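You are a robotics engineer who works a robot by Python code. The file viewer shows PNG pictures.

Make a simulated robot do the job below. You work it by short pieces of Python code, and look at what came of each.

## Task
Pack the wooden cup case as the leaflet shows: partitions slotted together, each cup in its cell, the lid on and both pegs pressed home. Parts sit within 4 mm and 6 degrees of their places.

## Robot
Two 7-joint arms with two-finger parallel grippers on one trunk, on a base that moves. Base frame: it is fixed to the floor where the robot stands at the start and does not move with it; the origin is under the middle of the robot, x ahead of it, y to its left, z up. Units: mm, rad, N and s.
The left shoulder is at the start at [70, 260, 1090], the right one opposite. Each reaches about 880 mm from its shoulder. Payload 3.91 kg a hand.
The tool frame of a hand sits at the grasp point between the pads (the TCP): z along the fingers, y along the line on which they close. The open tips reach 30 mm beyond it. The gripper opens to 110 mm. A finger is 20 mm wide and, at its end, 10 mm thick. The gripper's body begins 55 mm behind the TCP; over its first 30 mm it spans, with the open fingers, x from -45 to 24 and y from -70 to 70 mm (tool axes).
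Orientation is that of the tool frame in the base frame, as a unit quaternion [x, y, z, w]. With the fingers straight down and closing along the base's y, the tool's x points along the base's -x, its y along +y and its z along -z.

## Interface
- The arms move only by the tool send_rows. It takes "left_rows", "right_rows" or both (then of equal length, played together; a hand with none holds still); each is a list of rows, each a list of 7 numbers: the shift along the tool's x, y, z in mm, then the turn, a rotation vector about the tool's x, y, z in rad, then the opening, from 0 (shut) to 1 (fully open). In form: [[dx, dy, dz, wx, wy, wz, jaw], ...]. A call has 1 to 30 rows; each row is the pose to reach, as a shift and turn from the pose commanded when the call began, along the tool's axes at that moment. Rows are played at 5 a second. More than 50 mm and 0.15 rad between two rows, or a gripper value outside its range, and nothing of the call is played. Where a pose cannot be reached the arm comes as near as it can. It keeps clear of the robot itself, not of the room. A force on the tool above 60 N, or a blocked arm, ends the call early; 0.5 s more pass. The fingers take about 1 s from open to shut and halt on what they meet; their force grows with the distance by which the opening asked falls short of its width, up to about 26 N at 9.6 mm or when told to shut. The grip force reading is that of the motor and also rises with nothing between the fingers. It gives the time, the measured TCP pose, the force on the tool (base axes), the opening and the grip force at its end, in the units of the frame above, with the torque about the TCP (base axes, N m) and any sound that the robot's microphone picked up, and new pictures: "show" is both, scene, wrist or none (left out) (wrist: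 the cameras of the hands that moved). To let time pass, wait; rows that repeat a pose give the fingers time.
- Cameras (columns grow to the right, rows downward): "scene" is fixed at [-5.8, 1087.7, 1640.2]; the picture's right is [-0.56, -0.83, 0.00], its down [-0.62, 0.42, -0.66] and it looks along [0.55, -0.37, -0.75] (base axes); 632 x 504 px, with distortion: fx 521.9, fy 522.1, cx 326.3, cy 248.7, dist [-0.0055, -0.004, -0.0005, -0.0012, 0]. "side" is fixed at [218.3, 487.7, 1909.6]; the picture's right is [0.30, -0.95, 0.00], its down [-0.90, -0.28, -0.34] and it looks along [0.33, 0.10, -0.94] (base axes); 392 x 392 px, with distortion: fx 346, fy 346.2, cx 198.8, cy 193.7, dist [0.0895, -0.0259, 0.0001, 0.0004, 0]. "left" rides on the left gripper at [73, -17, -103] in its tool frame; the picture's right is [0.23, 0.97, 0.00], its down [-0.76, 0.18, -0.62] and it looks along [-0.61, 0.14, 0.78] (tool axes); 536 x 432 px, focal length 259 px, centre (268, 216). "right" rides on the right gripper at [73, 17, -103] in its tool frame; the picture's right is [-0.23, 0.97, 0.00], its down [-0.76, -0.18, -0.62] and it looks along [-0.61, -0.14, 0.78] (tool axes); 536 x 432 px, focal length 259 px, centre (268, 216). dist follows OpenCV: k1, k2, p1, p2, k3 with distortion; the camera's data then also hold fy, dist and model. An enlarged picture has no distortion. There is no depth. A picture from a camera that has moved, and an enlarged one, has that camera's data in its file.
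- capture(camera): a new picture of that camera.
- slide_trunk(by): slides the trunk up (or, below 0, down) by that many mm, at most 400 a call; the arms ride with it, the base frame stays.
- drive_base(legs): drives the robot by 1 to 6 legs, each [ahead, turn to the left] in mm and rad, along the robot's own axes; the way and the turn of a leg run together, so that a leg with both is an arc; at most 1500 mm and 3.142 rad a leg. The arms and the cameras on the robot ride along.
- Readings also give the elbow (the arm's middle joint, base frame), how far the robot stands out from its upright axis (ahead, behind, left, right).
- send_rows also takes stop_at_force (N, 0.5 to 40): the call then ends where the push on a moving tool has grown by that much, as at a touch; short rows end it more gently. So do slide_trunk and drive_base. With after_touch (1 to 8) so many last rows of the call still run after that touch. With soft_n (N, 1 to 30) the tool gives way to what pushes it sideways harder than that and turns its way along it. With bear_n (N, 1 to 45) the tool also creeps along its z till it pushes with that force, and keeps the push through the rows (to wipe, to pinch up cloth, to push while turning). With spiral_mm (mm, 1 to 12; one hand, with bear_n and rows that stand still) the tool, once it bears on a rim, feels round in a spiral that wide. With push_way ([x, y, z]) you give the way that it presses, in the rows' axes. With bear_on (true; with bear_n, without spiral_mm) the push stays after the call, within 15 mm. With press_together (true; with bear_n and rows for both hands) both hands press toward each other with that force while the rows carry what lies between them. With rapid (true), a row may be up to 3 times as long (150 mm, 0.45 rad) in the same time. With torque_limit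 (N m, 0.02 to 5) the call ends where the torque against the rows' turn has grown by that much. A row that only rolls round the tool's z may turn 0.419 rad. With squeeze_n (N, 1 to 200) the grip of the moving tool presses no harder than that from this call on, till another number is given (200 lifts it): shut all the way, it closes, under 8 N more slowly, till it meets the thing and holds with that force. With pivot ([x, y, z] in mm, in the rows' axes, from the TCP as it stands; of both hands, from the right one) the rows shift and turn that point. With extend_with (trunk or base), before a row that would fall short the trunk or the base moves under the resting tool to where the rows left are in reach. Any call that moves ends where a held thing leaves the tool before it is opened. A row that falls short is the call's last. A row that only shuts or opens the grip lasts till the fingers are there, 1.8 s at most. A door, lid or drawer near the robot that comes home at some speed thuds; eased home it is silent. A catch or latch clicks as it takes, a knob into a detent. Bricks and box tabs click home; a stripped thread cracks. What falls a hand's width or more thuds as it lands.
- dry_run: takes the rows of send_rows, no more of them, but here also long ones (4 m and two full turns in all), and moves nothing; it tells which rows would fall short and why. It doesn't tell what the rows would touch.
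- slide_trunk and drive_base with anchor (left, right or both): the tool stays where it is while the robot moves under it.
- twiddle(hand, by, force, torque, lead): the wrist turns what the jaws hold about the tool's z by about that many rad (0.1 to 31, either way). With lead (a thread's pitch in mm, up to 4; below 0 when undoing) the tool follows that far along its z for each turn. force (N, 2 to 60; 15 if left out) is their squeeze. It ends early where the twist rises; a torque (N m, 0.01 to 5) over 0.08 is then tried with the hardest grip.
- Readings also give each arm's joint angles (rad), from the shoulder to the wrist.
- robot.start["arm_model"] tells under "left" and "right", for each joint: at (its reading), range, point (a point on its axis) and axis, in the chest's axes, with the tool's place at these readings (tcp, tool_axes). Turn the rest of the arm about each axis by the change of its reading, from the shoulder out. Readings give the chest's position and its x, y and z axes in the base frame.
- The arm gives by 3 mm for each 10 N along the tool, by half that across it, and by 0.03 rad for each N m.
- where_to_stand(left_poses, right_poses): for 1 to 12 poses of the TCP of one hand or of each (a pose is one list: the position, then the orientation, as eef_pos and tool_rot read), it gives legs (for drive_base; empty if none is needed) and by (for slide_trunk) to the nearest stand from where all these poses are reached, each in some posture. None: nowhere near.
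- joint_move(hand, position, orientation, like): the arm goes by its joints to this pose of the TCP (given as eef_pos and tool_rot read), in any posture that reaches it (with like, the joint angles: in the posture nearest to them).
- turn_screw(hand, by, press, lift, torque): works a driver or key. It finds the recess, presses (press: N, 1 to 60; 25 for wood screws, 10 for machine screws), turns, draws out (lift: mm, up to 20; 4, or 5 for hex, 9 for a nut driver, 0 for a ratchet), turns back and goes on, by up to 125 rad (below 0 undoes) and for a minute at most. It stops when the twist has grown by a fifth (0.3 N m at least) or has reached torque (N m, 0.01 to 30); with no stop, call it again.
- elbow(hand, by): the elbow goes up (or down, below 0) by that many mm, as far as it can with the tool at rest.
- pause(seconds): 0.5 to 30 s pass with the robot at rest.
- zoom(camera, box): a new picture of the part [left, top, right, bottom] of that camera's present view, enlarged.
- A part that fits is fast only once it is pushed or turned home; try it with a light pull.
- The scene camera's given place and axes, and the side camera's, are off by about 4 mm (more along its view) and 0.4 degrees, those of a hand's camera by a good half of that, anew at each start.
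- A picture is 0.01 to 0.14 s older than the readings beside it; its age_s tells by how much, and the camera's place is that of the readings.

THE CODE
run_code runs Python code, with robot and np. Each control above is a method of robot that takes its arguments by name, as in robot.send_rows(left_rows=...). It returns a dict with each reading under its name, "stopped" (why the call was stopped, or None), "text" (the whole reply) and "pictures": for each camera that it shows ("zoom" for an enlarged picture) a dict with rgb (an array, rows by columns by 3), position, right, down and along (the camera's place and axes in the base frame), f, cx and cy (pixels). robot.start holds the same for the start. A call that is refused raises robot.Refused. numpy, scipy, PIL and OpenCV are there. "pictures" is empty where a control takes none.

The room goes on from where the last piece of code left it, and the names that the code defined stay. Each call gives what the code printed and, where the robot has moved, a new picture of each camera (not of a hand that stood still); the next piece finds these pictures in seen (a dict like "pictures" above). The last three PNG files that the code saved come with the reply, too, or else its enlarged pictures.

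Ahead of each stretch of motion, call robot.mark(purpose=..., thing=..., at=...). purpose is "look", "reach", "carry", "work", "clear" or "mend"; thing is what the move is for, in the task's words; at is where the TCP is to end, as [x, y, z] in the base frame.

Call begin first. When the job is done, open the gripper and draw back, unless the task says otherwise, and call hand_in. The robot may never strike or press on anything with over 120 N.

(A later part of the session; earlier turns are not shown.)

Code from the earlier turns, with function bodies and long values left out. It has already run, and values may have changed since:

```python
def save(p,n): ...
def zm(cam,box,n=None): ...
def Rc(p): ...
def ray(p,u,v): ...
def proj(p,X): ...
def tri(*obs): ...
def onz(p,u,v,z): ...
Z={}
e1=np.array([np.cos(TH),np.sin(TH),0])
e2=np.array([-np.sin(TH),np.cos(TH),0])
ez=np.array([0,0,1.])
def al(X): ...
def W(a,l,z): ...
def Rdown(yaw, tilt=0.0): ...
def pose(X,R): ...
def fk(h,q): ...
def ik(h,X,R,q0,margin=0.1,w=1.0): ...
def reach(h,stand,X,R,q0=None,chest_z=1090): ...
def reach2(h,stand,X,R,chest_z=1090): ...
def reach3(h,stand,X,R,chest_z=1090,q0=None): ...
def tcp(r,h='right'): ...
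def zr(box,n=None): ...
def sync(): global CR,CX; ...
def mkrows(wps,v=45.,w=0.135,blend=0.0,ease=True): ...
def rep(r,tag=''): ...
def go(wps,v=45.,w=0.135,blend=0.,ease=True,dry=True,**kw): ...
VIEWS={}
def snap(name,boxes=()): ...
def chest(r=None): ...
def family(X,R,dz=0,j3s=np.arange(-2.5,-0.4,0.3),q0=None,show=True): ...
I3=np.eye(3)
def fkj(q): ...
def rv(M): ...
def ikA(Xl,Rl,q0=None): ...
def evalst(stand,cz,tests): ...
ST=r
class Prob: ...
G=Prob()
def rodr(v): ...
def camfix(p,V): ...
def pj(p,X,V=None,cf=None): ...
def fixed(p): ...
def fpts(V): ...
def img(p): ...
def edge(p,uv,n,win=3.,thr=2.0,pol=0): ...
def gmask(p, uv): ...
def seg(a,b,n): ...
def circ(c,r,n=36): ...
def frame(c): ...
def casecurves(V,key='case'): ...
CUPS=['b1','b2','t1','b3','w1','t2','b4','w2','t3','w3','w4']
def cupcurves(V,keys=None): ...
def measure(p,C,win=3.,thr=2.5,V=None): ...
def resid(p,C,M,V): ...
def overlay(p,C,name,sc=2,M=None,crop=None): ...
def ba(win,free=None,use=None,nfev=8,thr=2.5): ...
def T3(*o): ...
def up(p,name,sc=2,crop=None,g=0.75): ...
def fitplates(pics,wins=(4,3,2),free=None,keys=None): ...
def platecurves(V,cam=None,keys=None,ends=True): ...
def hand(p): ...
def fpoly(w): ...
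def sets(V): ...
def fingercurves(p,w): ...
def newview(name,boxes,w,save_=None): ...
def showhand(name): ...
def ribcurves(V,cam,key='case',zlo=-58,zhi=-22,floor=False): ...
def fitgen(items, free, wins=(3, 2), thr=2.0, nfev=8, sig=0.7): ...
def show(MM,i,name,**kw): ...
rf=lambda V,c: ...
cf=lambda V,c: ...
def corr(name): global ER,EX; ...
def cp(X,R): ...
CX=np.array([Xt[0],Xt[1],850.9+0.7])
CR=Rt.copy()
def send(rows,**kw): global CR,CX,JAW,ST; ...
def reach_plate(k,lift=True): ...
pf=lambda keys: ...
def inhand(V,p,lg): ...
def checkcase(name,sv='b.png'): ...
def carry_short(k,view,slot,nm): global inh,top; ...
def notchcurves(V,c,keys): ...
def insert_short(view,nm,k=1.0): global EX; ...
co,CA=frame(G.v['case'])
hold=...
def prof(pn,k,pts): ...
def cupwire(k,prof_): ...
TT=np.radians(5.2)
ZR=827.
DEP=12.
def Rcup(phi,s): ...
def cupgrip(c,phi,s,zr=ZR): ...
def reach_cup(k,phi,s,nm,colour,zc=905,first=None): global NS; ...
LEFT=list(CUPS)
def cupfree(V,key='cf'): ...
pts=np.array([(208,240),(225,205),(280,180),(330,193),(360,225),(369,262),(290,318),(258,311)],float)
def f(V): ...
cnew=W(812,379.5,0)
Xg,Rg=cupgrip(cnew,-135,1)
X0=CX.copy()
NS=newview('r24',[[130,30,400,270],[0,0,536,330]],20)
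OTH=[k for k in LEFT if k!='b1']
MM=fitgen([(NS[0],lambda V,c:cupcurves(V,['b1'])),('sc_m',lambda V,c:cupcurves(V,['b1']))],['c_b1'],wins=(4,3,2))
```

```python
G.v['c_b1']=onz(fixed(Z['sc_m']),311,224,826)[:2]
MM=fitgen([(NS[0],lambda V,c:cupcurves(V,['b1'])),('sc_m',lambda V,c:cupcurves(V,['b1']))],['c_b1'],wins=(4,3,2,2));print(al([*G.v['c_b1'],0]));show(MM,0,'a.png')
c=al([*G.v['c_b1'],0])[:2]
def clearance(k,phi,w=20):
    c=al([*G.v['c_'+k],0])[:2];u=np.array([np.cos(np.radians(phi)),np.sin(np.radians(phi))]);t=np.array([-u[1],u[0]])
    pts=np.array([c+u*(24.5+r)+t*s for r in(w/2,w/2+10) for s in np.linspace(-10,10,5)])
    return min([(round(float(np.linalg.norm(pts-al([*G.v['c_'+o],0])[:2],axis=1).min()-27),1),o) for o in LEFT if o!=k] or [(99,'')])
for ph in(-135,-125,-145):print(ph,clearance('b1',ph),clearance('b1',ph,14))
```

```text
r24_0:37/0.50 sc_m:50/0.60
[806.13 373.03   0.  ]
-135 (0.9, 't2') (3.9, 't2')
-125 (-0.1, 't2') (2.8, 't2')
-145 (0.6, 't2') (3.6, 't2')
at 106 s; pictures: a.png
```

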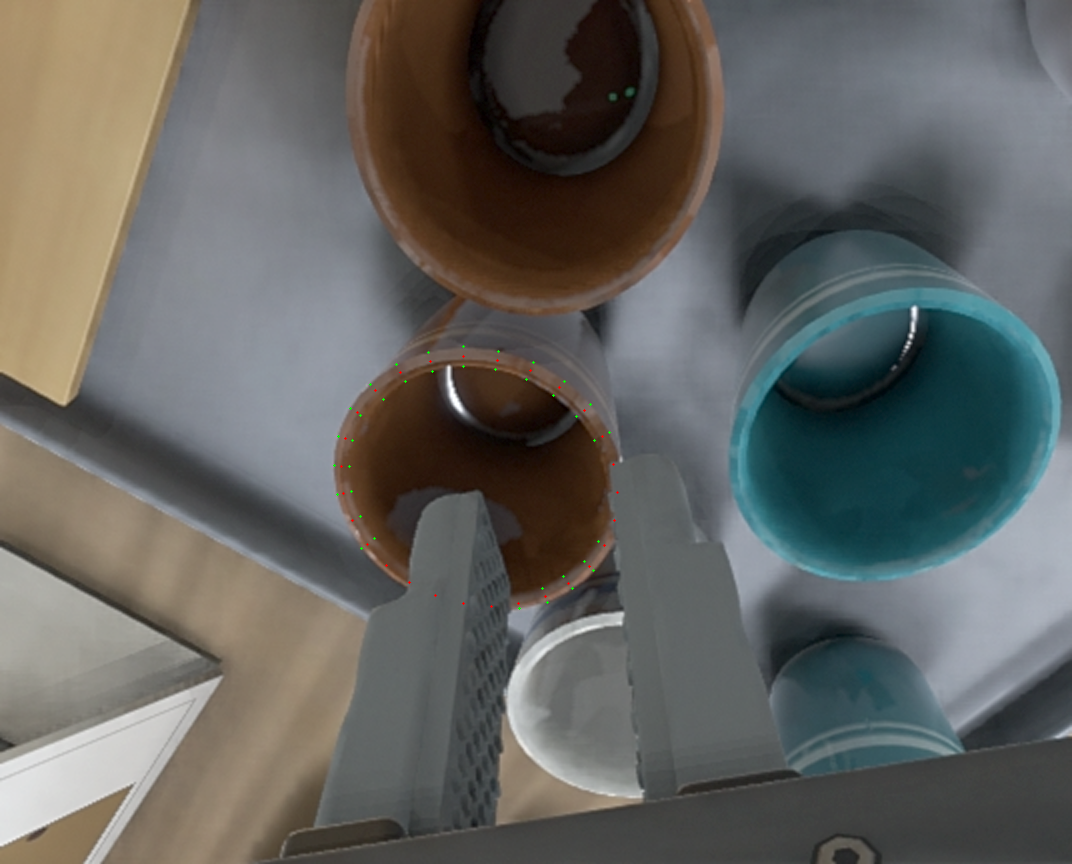

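```python
corr('r24');Xg,Rg=cupgrip(G.v['c_b1'],-135,1);Xc,Rcm=cp(Xg,Rg)
robot.mark(purpose='reach',thing='brown cup',at=Xg.tolist())
go([(Xc-Rg[:,2]*24,Rcm,13,4),(Xc,Rcm,13,6)],stop_at_force=4)
NS=newview('r25',[[130,30,400,270],[0,0,536,330]],13)
MM=fitgen([(NS[0],lambda V,c:cupcurves(V,['b1'])),(NS[1],lambda V,c:cupcurves(V,LEFT))],['v_r25'],wins=(6,4,2.5))
X,R=showhand('r25');print('want-have',al(Xg-X));show(MM,0,'a.png')
```

```text
t 108.0  alz [788.14 354.87 843.  ] err [ 0.78  0.81 -0.8 ] mrad [ 3.66  1.67 -0.87] F [-0.51  0.05 -0.5 ] Tq [0.03, -0.03, 0.0] w 13.7 0.0 q [ 1.48  0.84 -1.97  1.73 -1.03 -0.17  0.43]
cam in tool [  72.4    18.38 -103.09] in cmd [  72.73   17.56 -101.89]
r25_0:40/0.36 r25_1:181/0.46
r25 hand [787.28 354.39 844.32] fit-read [-0.86 -0.48  1.32] fit-cmd [-0.08  0.33  0.52] rot fit-read [-0.12 -1.88  0.02] fit-cmd [ 3.54 -0.21 -0.85]
want-have [0.37 0.17 0.61]
at 108 s; pictures: scene, right, side, a.png
```

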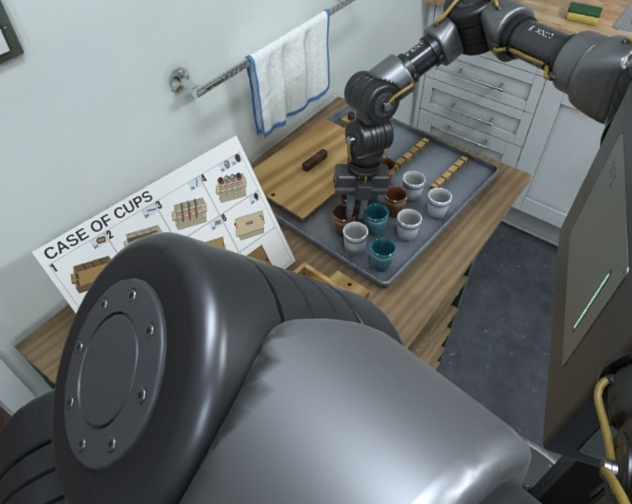

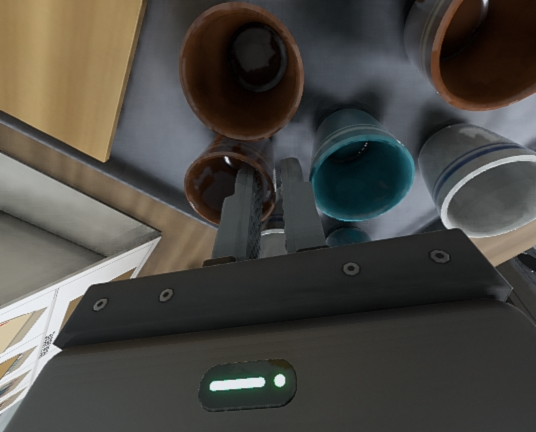

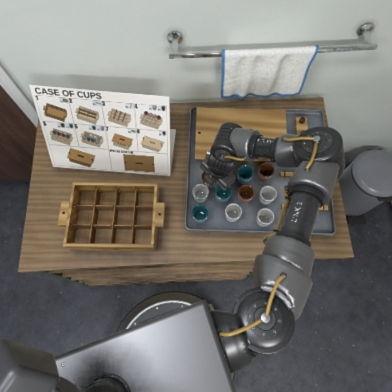

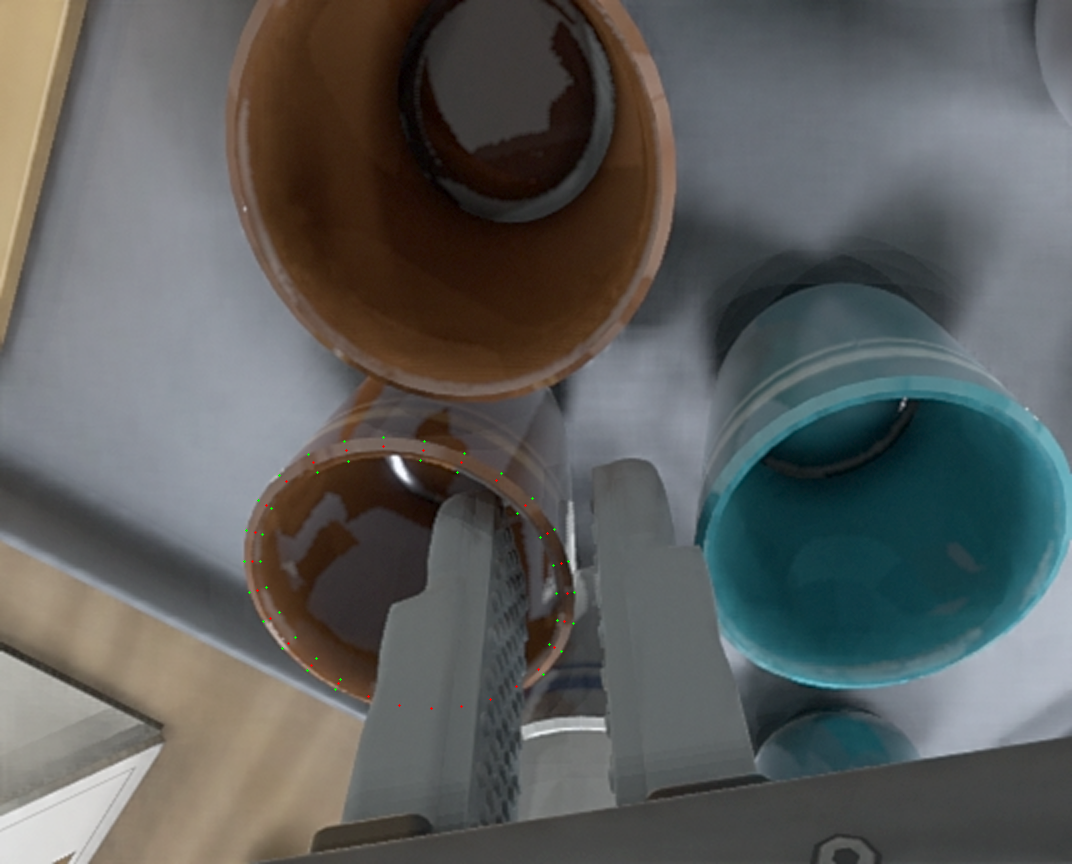

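```python
def cupinh(V,p):
    X,R=hand(p);d=V['ci'];Rr=R@rodr(np.array([d[3],d[4],0])*1e-3);o=X+R@d[:3]
    c=circ([0,0,0],V['cup'][0],48)@Rr.T+o
    return {'o':(c,V['cup'][1]),'i':(c,-V['cup'][1])}
def nominal_ci(s):
    # lip centre and tilt of an upright cup in the tool frame
    X,R=cupgrip(np.zeros(3),0,s);d=R.T@(np.array([0,0,G.v['cup'][2]])-X);n=R.T@(-ez)
    return np.array([*d,-1e3*np.arcsin(n[1]),0])
def fit_inhand(nm,pic,init,sv='a.png'):
    G.add('ci',init,[3,3,3,60,60])
    MM=fitgen([(pic,lambda V,c:cupinh(V,VIEWS[nm]))],['ci'],wins=(5,4,3,2.5),thr=1.5)
    print('in hand',G.v['ci'],'init',init,'sd',G.sd['ci'])
    if sv: show(MM,0,sv)
    return G.v['ci'].copy()
send(hold(1,0))
LEFT.remove('b1')
robot.mark(purpose='carry',thing='brown cup',at=cupgrip(co+66*CA[0]+99*CA[1],-135,1,830.7)[0].tolist())
go([(CX+ez*20,CR,None,8)])
NS=newview('r26',[[165,110,315,250],[0,0,536,330]],5)
MM=fitgen([(NS[1],lambda V,c:cupcurves(V,LEFT))],['v_r26'],wins=(4,2.5));showhand('r26')
CI=fit_inhand('r26',NS[0],nominal_ci(1))
zm('scene',[300,165,390,250],'b.png')
```

```text
t 108.7  alz [788.05 354.9  843.4 ] err [ 0.68  0.84 -0.4 ] mrad [ 4.36 -1.07 -0.94] F [ 0.6  -0.07  0.5 ] Tq [0.06, -0.03, -0.03] w 4.7 26.3 q [ 1.48  0.84 -1.97  1.74 -1.03 -0.17  0.43]
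t 109.8  alz [786.81 354.22 864.1 ] err [-0.56  0.16  0.3 ] mrad [ 0.92  0.97 -0.98] F [-0.66 -0.12 -1.6 ] Tq [-0.02, 0.02, 0.01] w 4.6 26.1 q [ 1.55  0.85 -2.    1.78 -1.06 -0.14  0.47]
cam in tool [  72.93   16.31 -102.99] in cmd [  72.52   16.64 -103.21]
r26_1:191/0.50
r26 hand [786.93 354.31 865.05] fit-read [0.12 0.09 0.95] fit-cmd [-0.44  0.25  1.24] rot fit-read [ 1.81  0.13 -0.35] fit-cmd [ 2.73  1.1  -1.33]
r26_0:53/0.38
in hand [  -0.06  -23.8    22.01 -108.85   42.66] init [  0.   -24.3   21.35 -90.76   0.  ] sd [0.17 0.14 0.39 5.86 4.78]
at 110 s; pictures: scene, right, side, a.png, b.png
```

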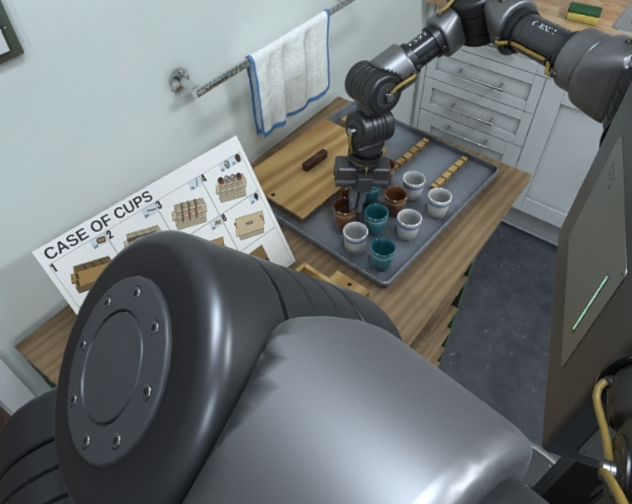

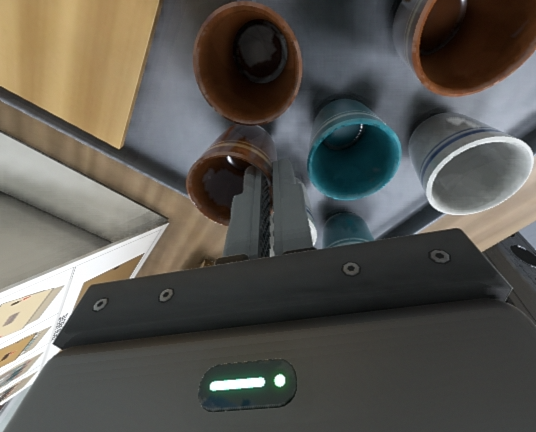

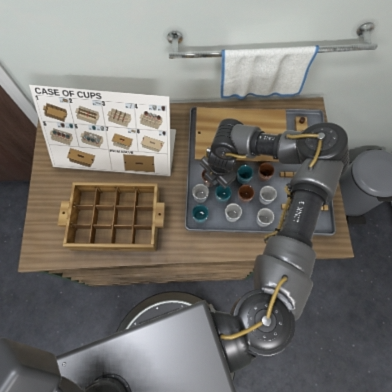

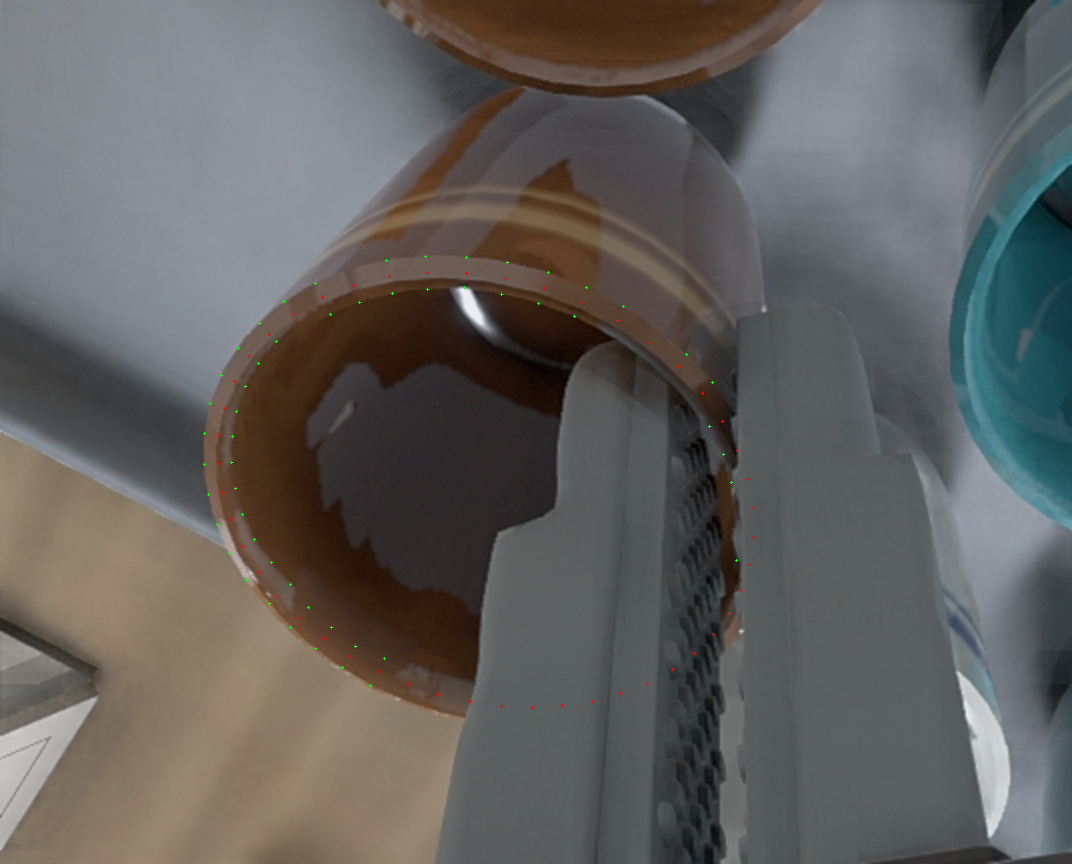

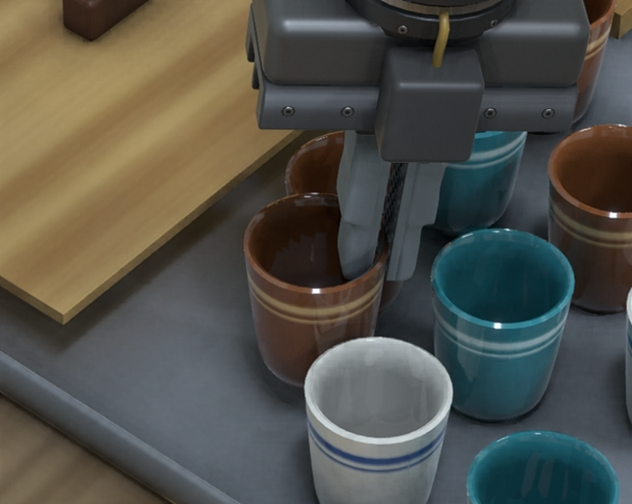

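```python
G.add('cprof',[27.0,0.091,1.37,25.57],[0.5,0.02,0.3,0.3])
def cupmodel(V,o,Rr,cam,o0,R0):
    # o: lip centre; Rr columns: z axis points down the cup. o0,R0: start values, to fix which edges are used
    r0,sl,lip,rm=V['cprof'];c=R0.T@(cam-o0);th=np.arctan2(c[1],c[0]);C={}
    def arc(t0,t1,r,z,n):
        t=np.linspace(t0,t1,n);return np.stack([r*np.cos(t),r*np.sin(t),z+0*t],1)@Rr.T+o
    rho=np.hypot(c[0],c[1]);v=np.clip((27-0.091*c[2])/max(rho,1e-3),-1,1);al_=np.arccos(v)
    C['far']=(arc(th+max(al_,0.3),th+2*np.pi-max(al_,0.3),rm,0,40),-lip if True else lip)
    C['nin']=(arc(th-1.3,th+1.3,rm,0,20),lip)
    if v<0.97:
        cc=Rr.T@(cam-o);t2=np.arctan2(cc[1],cc[0]);a2=np.arccos(np.clip((r0-sl*cc[2])/np.hypot(cc[0],cc[1]),-1,1))
        for s in(1,-1):
            z=np.linspace(8,44,16);r=r0-sl*z;t=t2+s*a2
            C['s%d'%s]=(np.stack([r*np.cos(t),r*np.sin(t),z],1)@Rr.T+o,0.)
    return C
def cupinh(V,p,c,init):
    X,R=hand(p);f=lambda d:(X+R@d[:3],R@rodr(np.array([d[3],d[4],0])*1e-3))
    return cupmodel(V,*f(V['ci']),c,*f(init))
def fit_inhand(nm,pic,init,sv='a.png',sig=[3,3,3,60,60],start=None):
    G.add('ci',init if start is None else start,sig,mean=init)
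    MM=fitgen([(pic,lambda V,c:cupinh(V,VIEWS[nm],c,init))],['ci'],wins=(8,6,4,3,2.5),thr=1.5)
    print('in hand',G.v['ci'],'init',init,'sd',G.sd['ci'])
    if sv: show(MM,0,sv)
    return G.v['ci'].copy()
X,R=hand(VIEWS['r25']);d=R.T@(np.r_[G.v['c_b1'],G.v['cup'][2]]-X);n=R.T@(-ez);truth=np.array([*d,-1e3*np.arcsin(n[1]),1e3*np.arcsin(n[0])])
fit_inhand('r25','r25_0',truth,'b.png')
CI=fit_inhand('r26','r26_0',nominal_ci(1))
```

```text
r25_0:75/0.48
in hand [   0.13  -24.92   21.23 -101.4   -12.29] init [  0.24 -24.69  20.82 -92.51   5.24] sd [0.12 0.08 0.2  3.6  4.68]
r26_0:47/0.38
in hand [   0.22  -23.75   21.37 -143.49    9.91] init [  0.   -24.3   21.35 -90.76   0.  ] sd [0.16 0.1  0.3  4.85 2.35]
at 110 s; pictures: b.png, a.png
```

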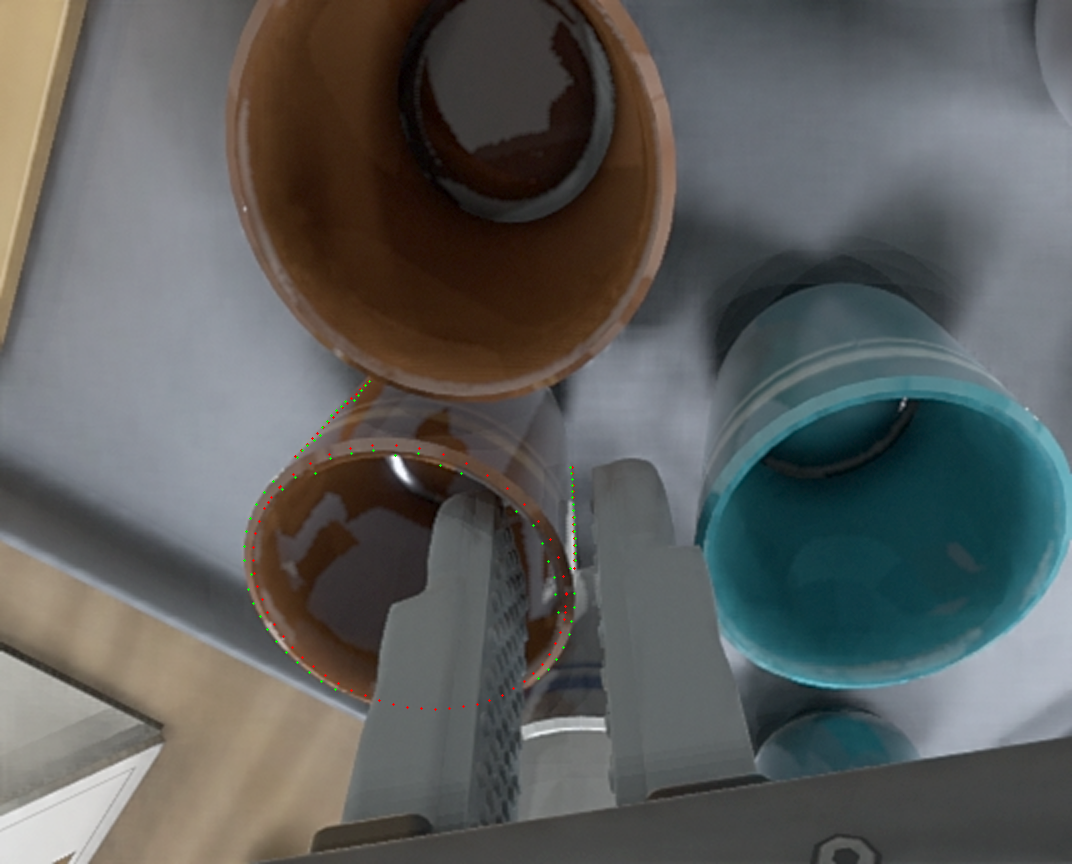

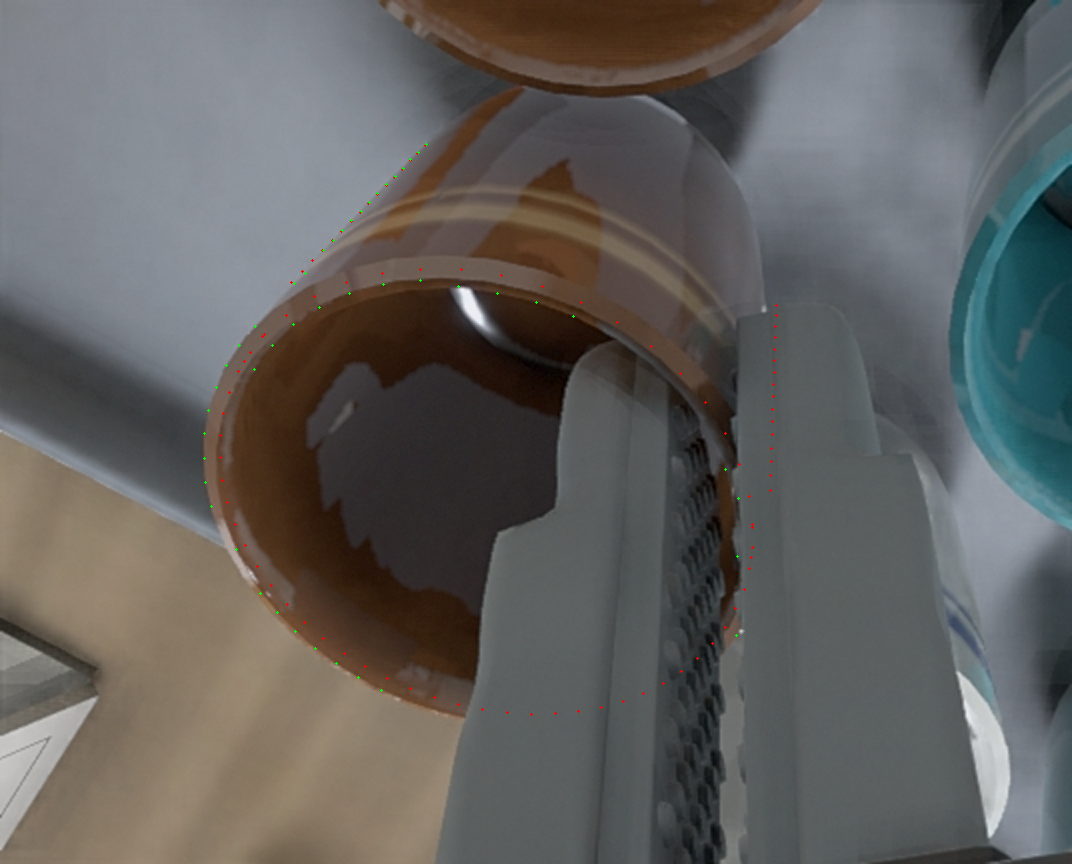

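```python
ZS=np.array([6,12,18,24,30,36,42,48.])
G.add('cpr',27-0.091*ZS-0.2,1.0);G.add('clip',[25.57,1.37],[0.3,0.3])
def cupmodel(V,o,Rr,cam,o0,R0):
    rm,lip=V['clip'];c=R0.T@(cam-o0);th=np.arctan2(c[1],c[0]);C={}
    def arc(t0,t1,r,z,n):
        t=np.linspace(t0,t1,n);return np.stack([r*np.cos(t),r*np.sin(t),z+0*t],1)@Rr.T+o
    rho=np.hypot(c[0],c[1]);v=np.clip((27-0.091*c[2])/max(rho,1e-3),-1,1);al_=np.arccos(v)
    C['far']=(arc(th+max(al_,0.3),th+2*np.pi-max(al_,0.3),rm,0,40),-lip)
    C['nin']=(arc(th-1.1,th+1.1,rm,0,20),lip)
    if v<0.8:
        cc=Rr.T@(cam-o);t2=np.arctan2(cc[1],cc[0]);a2=np.arccos(np.clip((27-0.091*cc[2])/np.hypot(cc[0],cc[1]),-1,1))
        for s in(1,-1):
            z=np.linspace(6,48,15);r=np.interp(z,ZS,V['cpr']);t=t2+s*a2
            C['s%d'%s]=(np.stack([r*np.cos(t),r*np.sin(t),z],1)@Rr.T+o,0.)
    return C
RD=np.diag([1,-1,-1.])
def stand(keys):
    def f(V,c):
        C={}
        for k in keys:
            o=np.r_[V['c_'+k],V['cup'][2]];o0=np.r_[CP0[k],825.9]
            for n,v in cupmodel(V,o,RD,c,o0,RD).items():C[k+n]=v
        return C
    return f
CP0={k:G.v['c_'+k].copy() for k in CUPS}
its=[('r20_1',stand(['w2'])),('r25_0',stand(['b1','t2','b2'])),('r24_0',stand(['b1','t2','b2'])),('r14_1',stand(['b3','w2'])),('r6_cups',stand(['b3','w2'])),('sc_t3',stand(['t3','w1','w3'])),('sc_w4',stand(['w4','w2']))]
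MM=fitgen(its,['cpr','clip'],wins=(4,3,2.5),thr=2)
print(G.v['cpr'],G.sd['cpr'],G.v['clip']);show(MM,5,'c.png')
fit_inhand('r25','r25_0',truth,'b.png')
CI=fit_inhand('r26','r26_0',nominal_ci(1))
```

```text
r20_1:50/0.34 r25_0:181/0.68 r24_0:186/0.65 r14_1:110/0.80 r6_cups:160/0.50 sc_t3:208/0.71 sc_w4:177/1.02
[26.19 25.84 25.14 24.87 24.35 23.64 22.98 22.25] [0.06 0.06 0.06 0.05 0.05 0.05 0.06 0.06] [25.53  1.23]
r25_0:73/0.36
in hand [   0.13  -24.88   20.62 -102.89    6.68] init [  0.24 -24.69  20.82 -92.51   5.24] sd [0.11 0.08 0.2  3.44 4.05]
r26_0:49/0.48
in hand [   0.12  -23.81   22.15 -115.35   -5.39] init [  0.   -24.3   21.35 -90.76   0.  ] sd [0.28 0.24 0.63 6.83 2.92]
at 110 s; pictures: c.png, b.png, a.png
```

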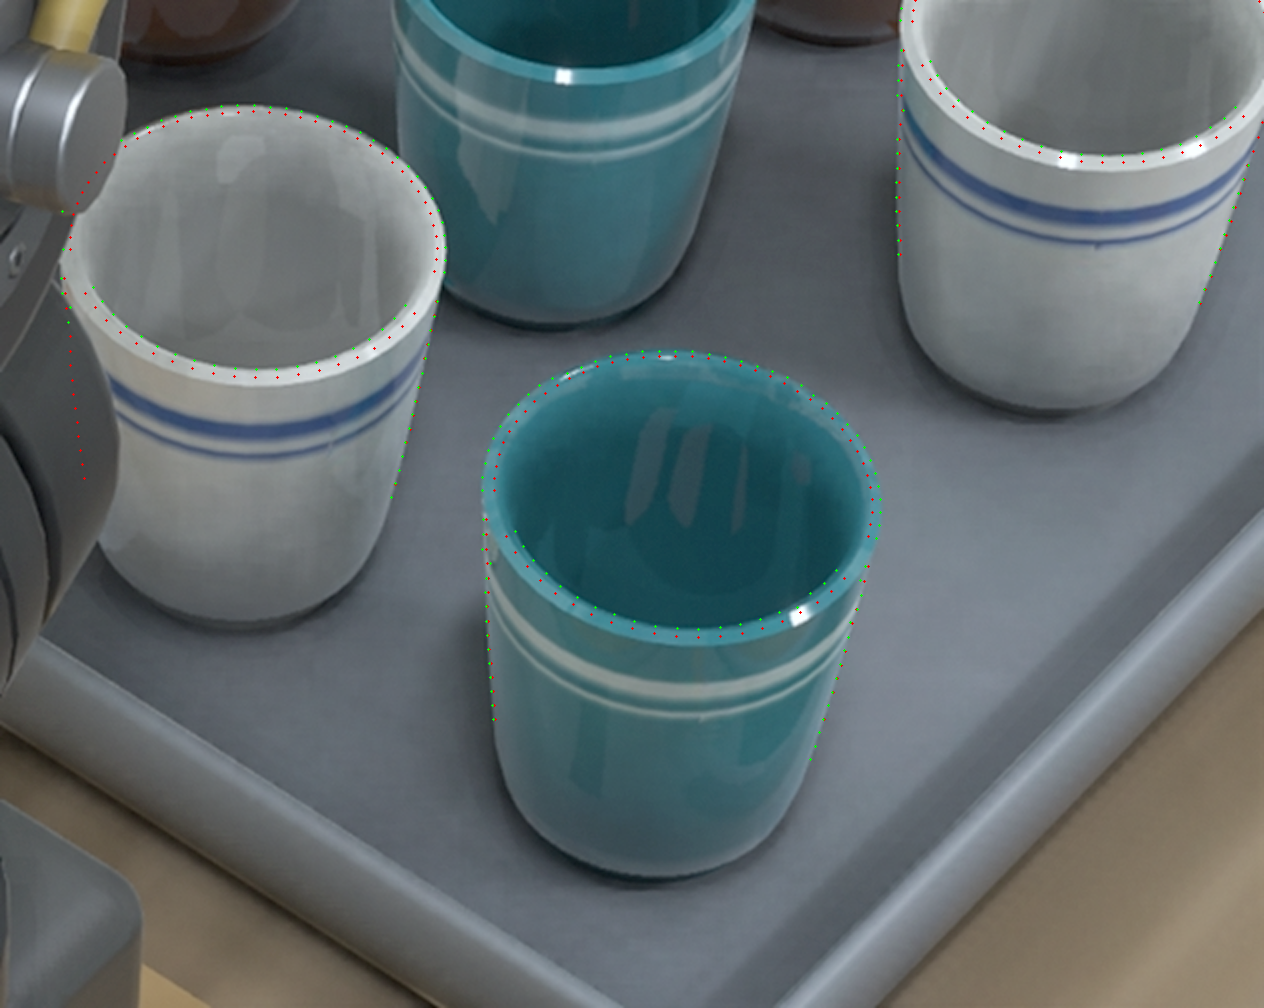

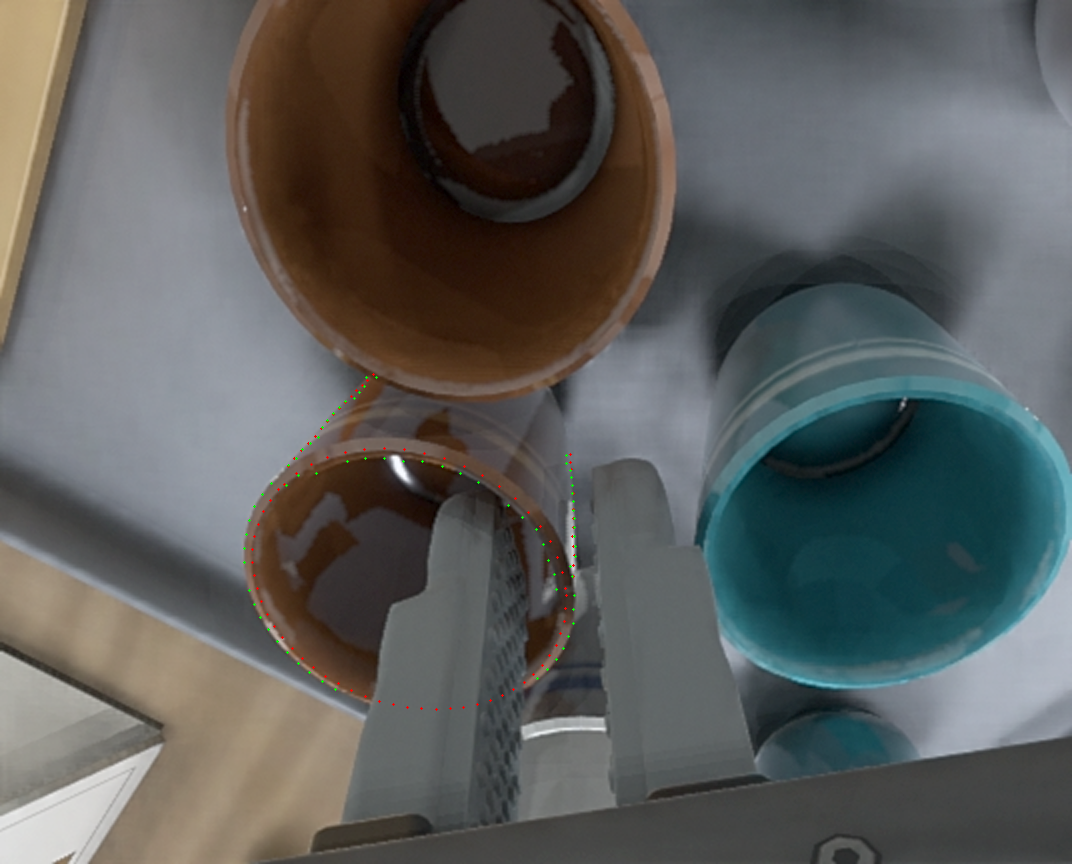

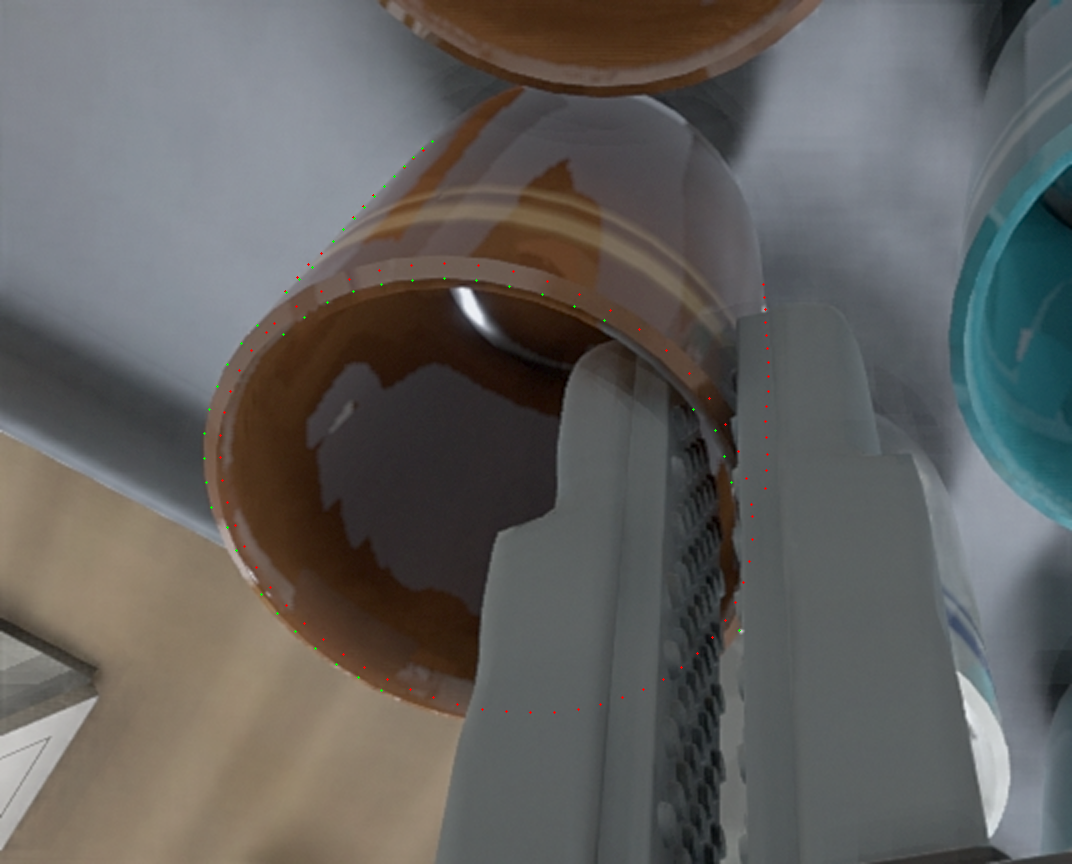

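```python
def gridcurves(V,key='case',zt=-21.5):
    o,A=frame(V[key]);C={}
    for s in(1,-1):
        for x in(-33,33):
            for y in(-99,-33,33,99): C[f'gl{s}{x}{y}']=seg((x+s*1.5,y-25,zt),(x+s*1.5,y+25,zt),6)
        for y in(-66,0,66):
            for x in(-66,0,66): C[f'gs{s}{x}{y}']=seg((x-27,y+s*1.5,zt),(x+27,y+s*1.5,zt),6)
    return {k:(o+v@A,0.) for k,v in C.items()}
cg=lambda V,c:{**casecurves(V),**gridcurves(V)}
ZF=768.1;HC=61.5
def place_pose(cell,phi,s,ci):
    R,u=Rcup(phi,s);nom=nominal_ci(s)
    Rn=rodr(np.array([nom[3],0,0])*1e-3);Ri=rodr(np.array([ci[3],ci[4],0])*1e-3)
    Rh=R@Rn@Ri.T
    c=co+cell[0]*CA[0]+cell[1]*CA[1];c[2]=ZF+HC
    return c-Rh@ci[:3],Rh,c
def carry_cup(cell,phi,s,ci,colour,hover=82,lift0=True):
    Xp,Rp,c=place_pose(cell,phi,s,ci)
    robot.mark(purpose='carry',thing=colour+' cup',at=Xp.tolist())
    Xc,Rcm=cp(Xp,Rp);X0=CX.copy()
    w0=[(X0+ez*15,CR,None,10)] if lift0 else []
    go(w0+[(np.r_[X0[:2],948],CR,None,30),(np.r_[Xc[:2],950],Rcm,None,42),(Xc+ez*hover,Rcm,None,15)],blend=0.8)
def look_case(nm,ci0,sv=True):
    global NS
    NS=newview(nm,[[165,110,315,250] if ci0[1]<0 else [225,100,375,240],[0,0,300,300],[236,0,536,260]],5)
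    MM=fitgen([(n,cg) for n in NS[1:]],['v_'+nm],wins=(4,3,2));X,R=showhand(nm)
    if sv: show(MM,0,'b.png');show(MM,1,'c.png')
    ci=fit_inhand(nm,NS[0],ci0,'a.png' if sv else None)
    ci[3]+=8*(1 if ci0[1]<0 else -1)
    lip=X+R@ci[:3];ax=R@rodr(np.array([ci[3],ci[4],0])*1e-3)[:,2];foot=lip+HC*ax
    print('lip in case',CA@(lip-co),'foot',CA@(foot-co),'foot height %.1f'%(foot[2]-ZF),'sd',G.sd['v_'+nm][:3])
    return ci
CI[3]+=8
EX=W(-1.5,0,0.5);ER=I3
carry_cup((66,99),-135,1,CI,'brown',lift0=False)
CI=look_case('r27',nominal_ci(1))
```

```text
t 113.5  alz [715.69 764.1  931.5 ] err [-0.76 -1.24  0.88] mrad [ 3.62 -0.36  1.76] F [-0.42  0.33 -1.7 ] Tq [-0.05, -0.01, -0.01] w 4.6 26.3 q [ 1.62 -0.21 -1.95  1.07 -1.19  0.14  0.89]
cam in tool [  72.42   16.3  -101.69] in cmd [  73.03   17.79 -102.48]
r27_1:96/0.44 r27_2:183/0.47
r27 hand [715.89 763.96 930.79] fit-read [ 0.2  -0.13 -0.71] fit-cmd [-0.56 -1.37  0.17] rot fit-read [-0.12  0.34 -2.23] fit-cmd [ 3.5  -0.02 -0.47]
r27_0:48/0.33
in hand [ -0.56 -24.59  23.72 -97.14 -12.54] init [  0.   -24.3   21.35 -90.76   0.  ] sd [0.16 0.13 0.34 4.96 2.36]
Traceback (most recent call last):
  File "code63", line 36, in <module>
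    CI=look_case('r27',nominal_ci(1))
  File "code63", line 31, in look_case
    print('lip in case',CA@(lip-co),'foot',CA@(foot-co),'foot height %.1f'%(foot[2]-ZF),'sd',G.sd['v_'+nm][:3])
                                                                                             ~~~~^^^^^^^^^
KeyError: 'v_r27'
at 114 s; pictures: scene, right, side, b.png, c.png, a.png
```

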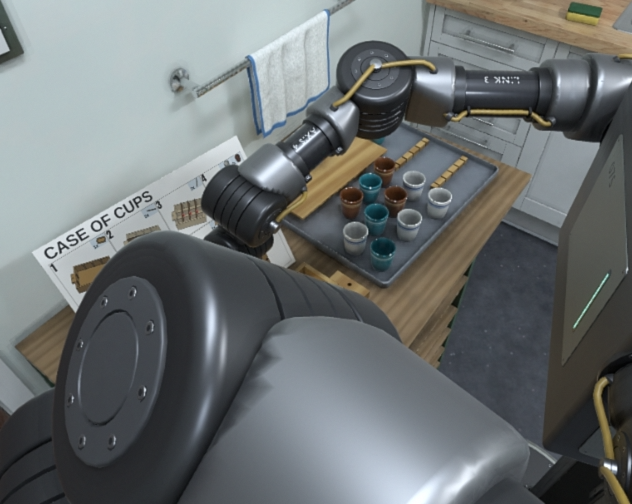

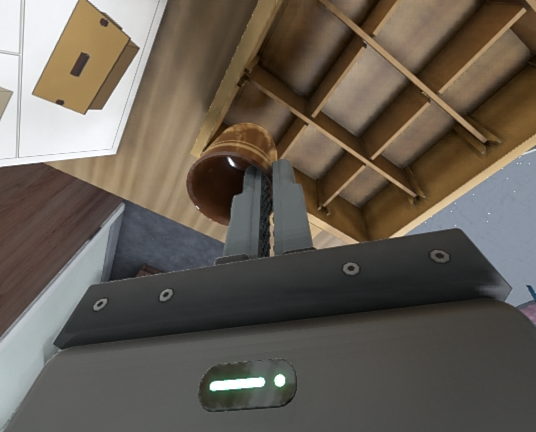

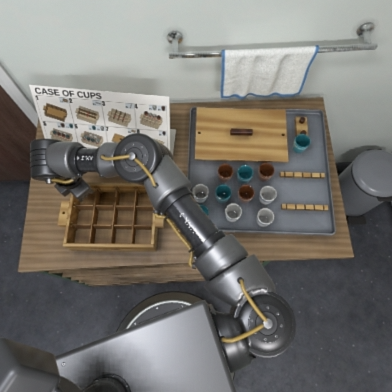

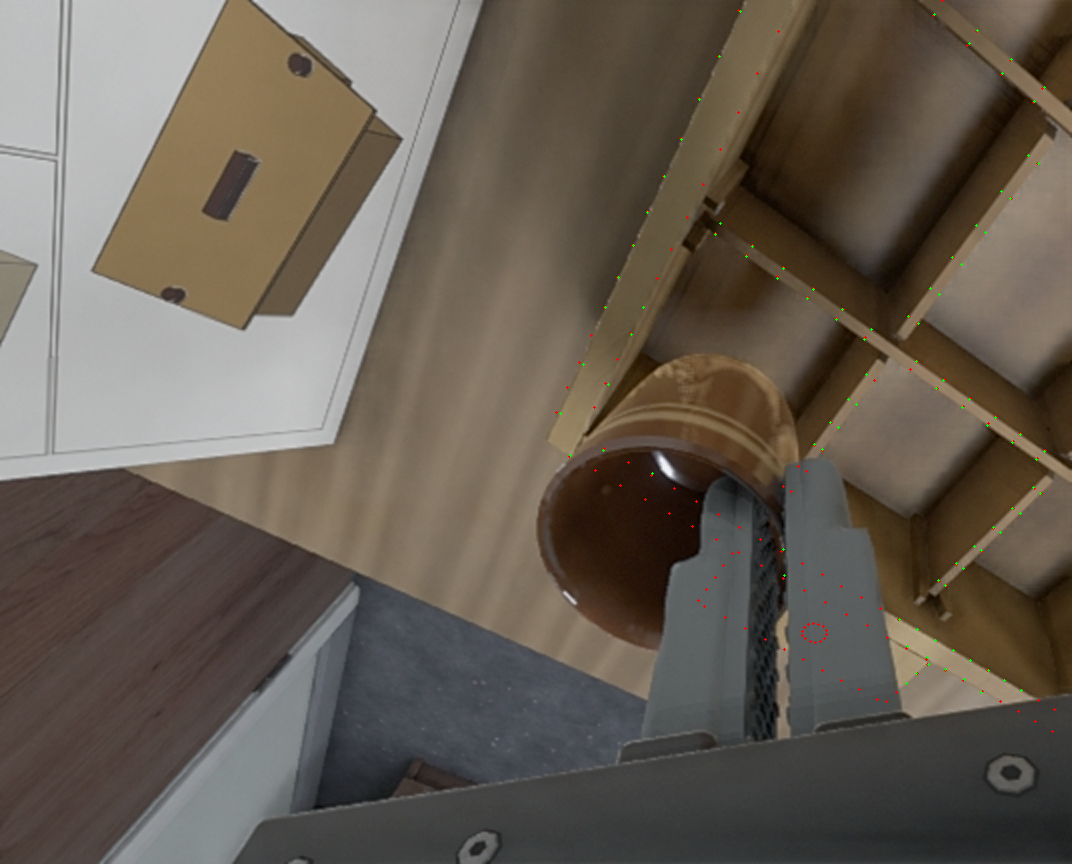

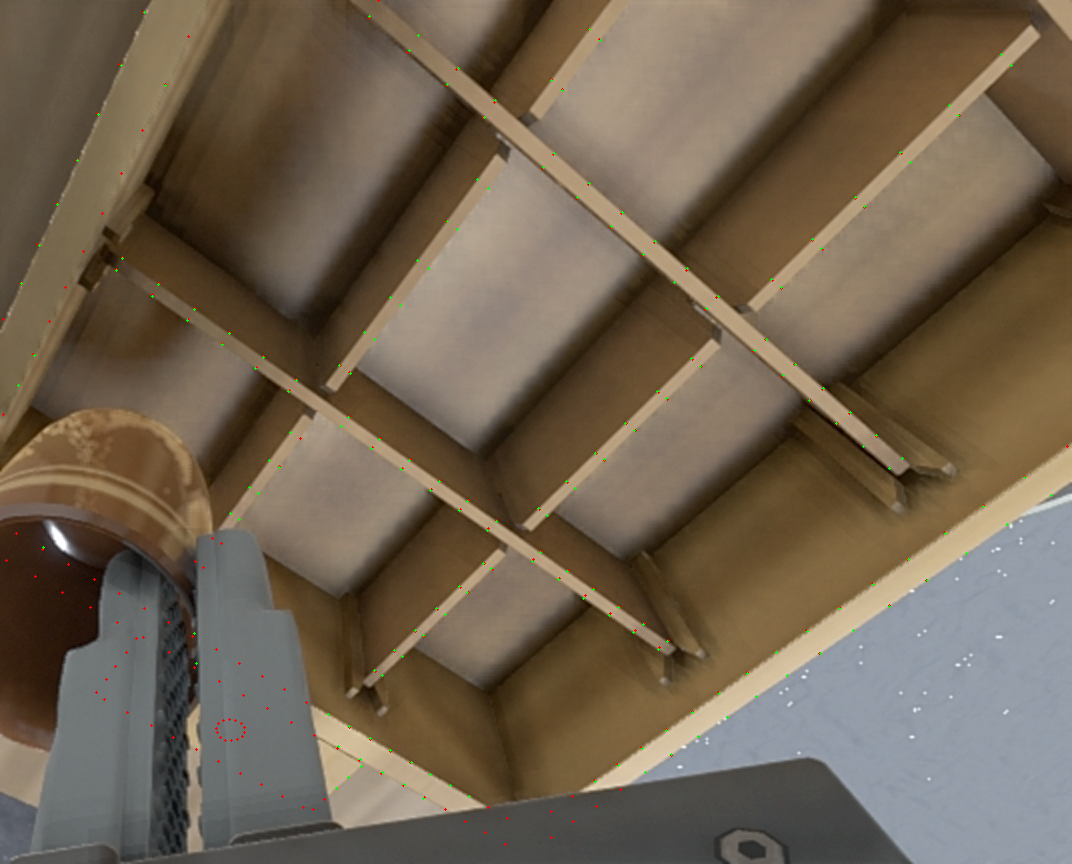

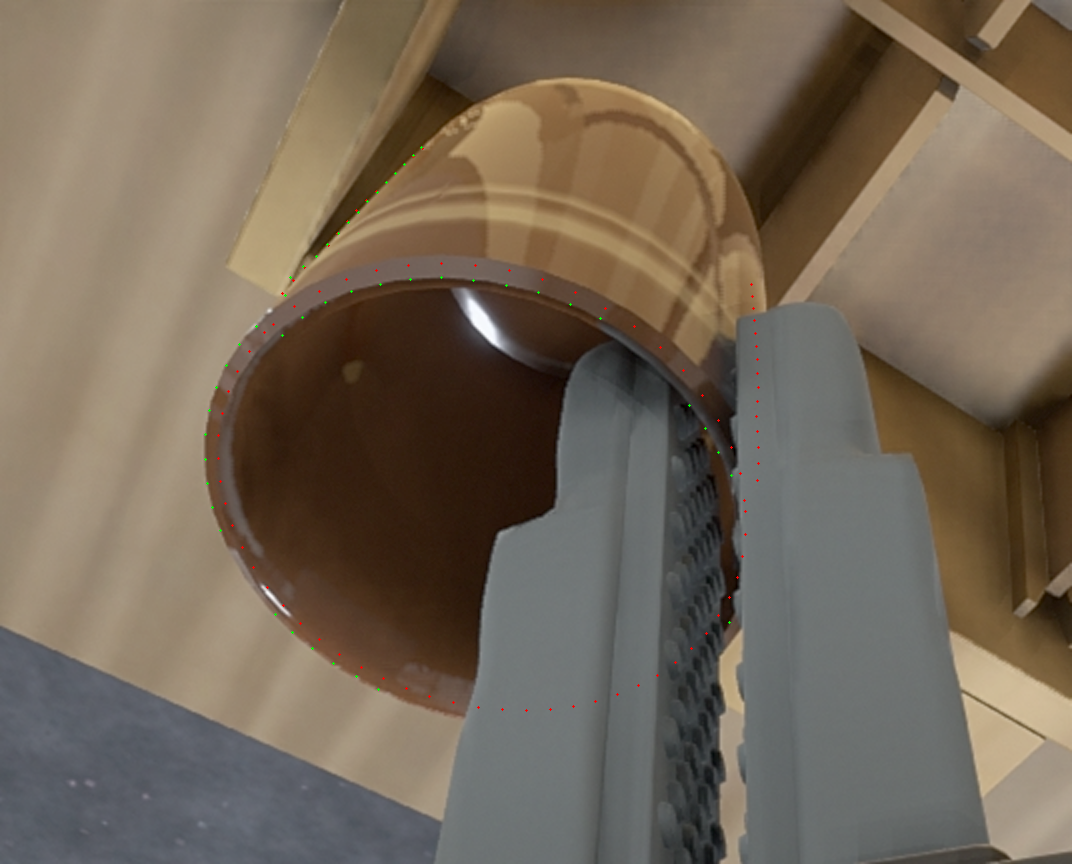

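```python
G.add('cbot',[14.,52.,7.5],[3,3,3])
_cm=cupmodel
def cupmodel(V,o,Rr,cam,o0,R0):
    C=_cm(V,o,Rr,cam,o0,R0);c=R0.T@(cam-o0);th=np.arctan2(c[1],c[0])
    if 's1' in C:
        t=np.linspace(th-1.0,th+1.0,20);r,z,m=V['cbot']
        C['bot']=(np.stack([r*np.cos(t),r*np.sin(t),z+0*t],1)@Rr.T+o,-m)
    return C
_measure=measure
its=[('r20_1',stand(['w2'])),('r25_0',stand(['t2'])),('r24_0',stand(['t2'])),('r14_1',stand(['b3','w2'])),('r17_1',stand(['b3','w2'])),('sc_t3',stand(['t3','w1','w3'])),('sc_w4',stand(['w4','w2']))]
MM=fitgen(its,['cbot'],wins=(8,5,3),thr=2);print(G.v['cbot'],G.sd['cbot']);show(MM,1,'b.png')
def fit_inhand(nm,pic,init,sv='a.png',sig=[1,0.4,1,40,40],start=None):
    G.add('ci',init if start is None else start,sig,mean=init)
    MM=fitgen([(pic,lambda V,c:cupinh(V,VIEWS[nm],c,init))],['ci'],wins=(10,6,4,3),thr=1.5)
    print('in hand',G.v['ci'],'init',init,'sd',G.sd['ci'])
    if sv: show(MM,0,sv)
    return G.v['ci'].copy()
CI0=np.array([0,-23.9,21.8,-105,0.])
fit_inhand('r26','r26_0',CI0,'c.png');CI=fit_inhand('r27','r27_0',CI0)
```

```text
r20_1:69/0.36 r25_0:89/0.62 r24_0:106/0.69 r14_1:145/0.57 r17_1:92/0.91 sc_t3:268/0.59 sc_w4:210/0.97
[20.08 56.52  0.62] [0.33 0.24 0.4 ]
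r26_0:66/0.46
in hand [  -0.09  -24.02   22.63 -111.98   -6.46] init [   0.   -23.9   21.8 -105.     0. ] sd [0.08 0.09 0.19 1.8  1.32]
r27_0:69/0.42
in hand [   0.25  -23.86   21.94 -113.05   -5.82] init [   0.   -23.9   21.8 -105.     0. ] sd [0.09 0.11 0.22 2.23 1.22]
at 114 s; pictures: b.png, c.png, a.png
```

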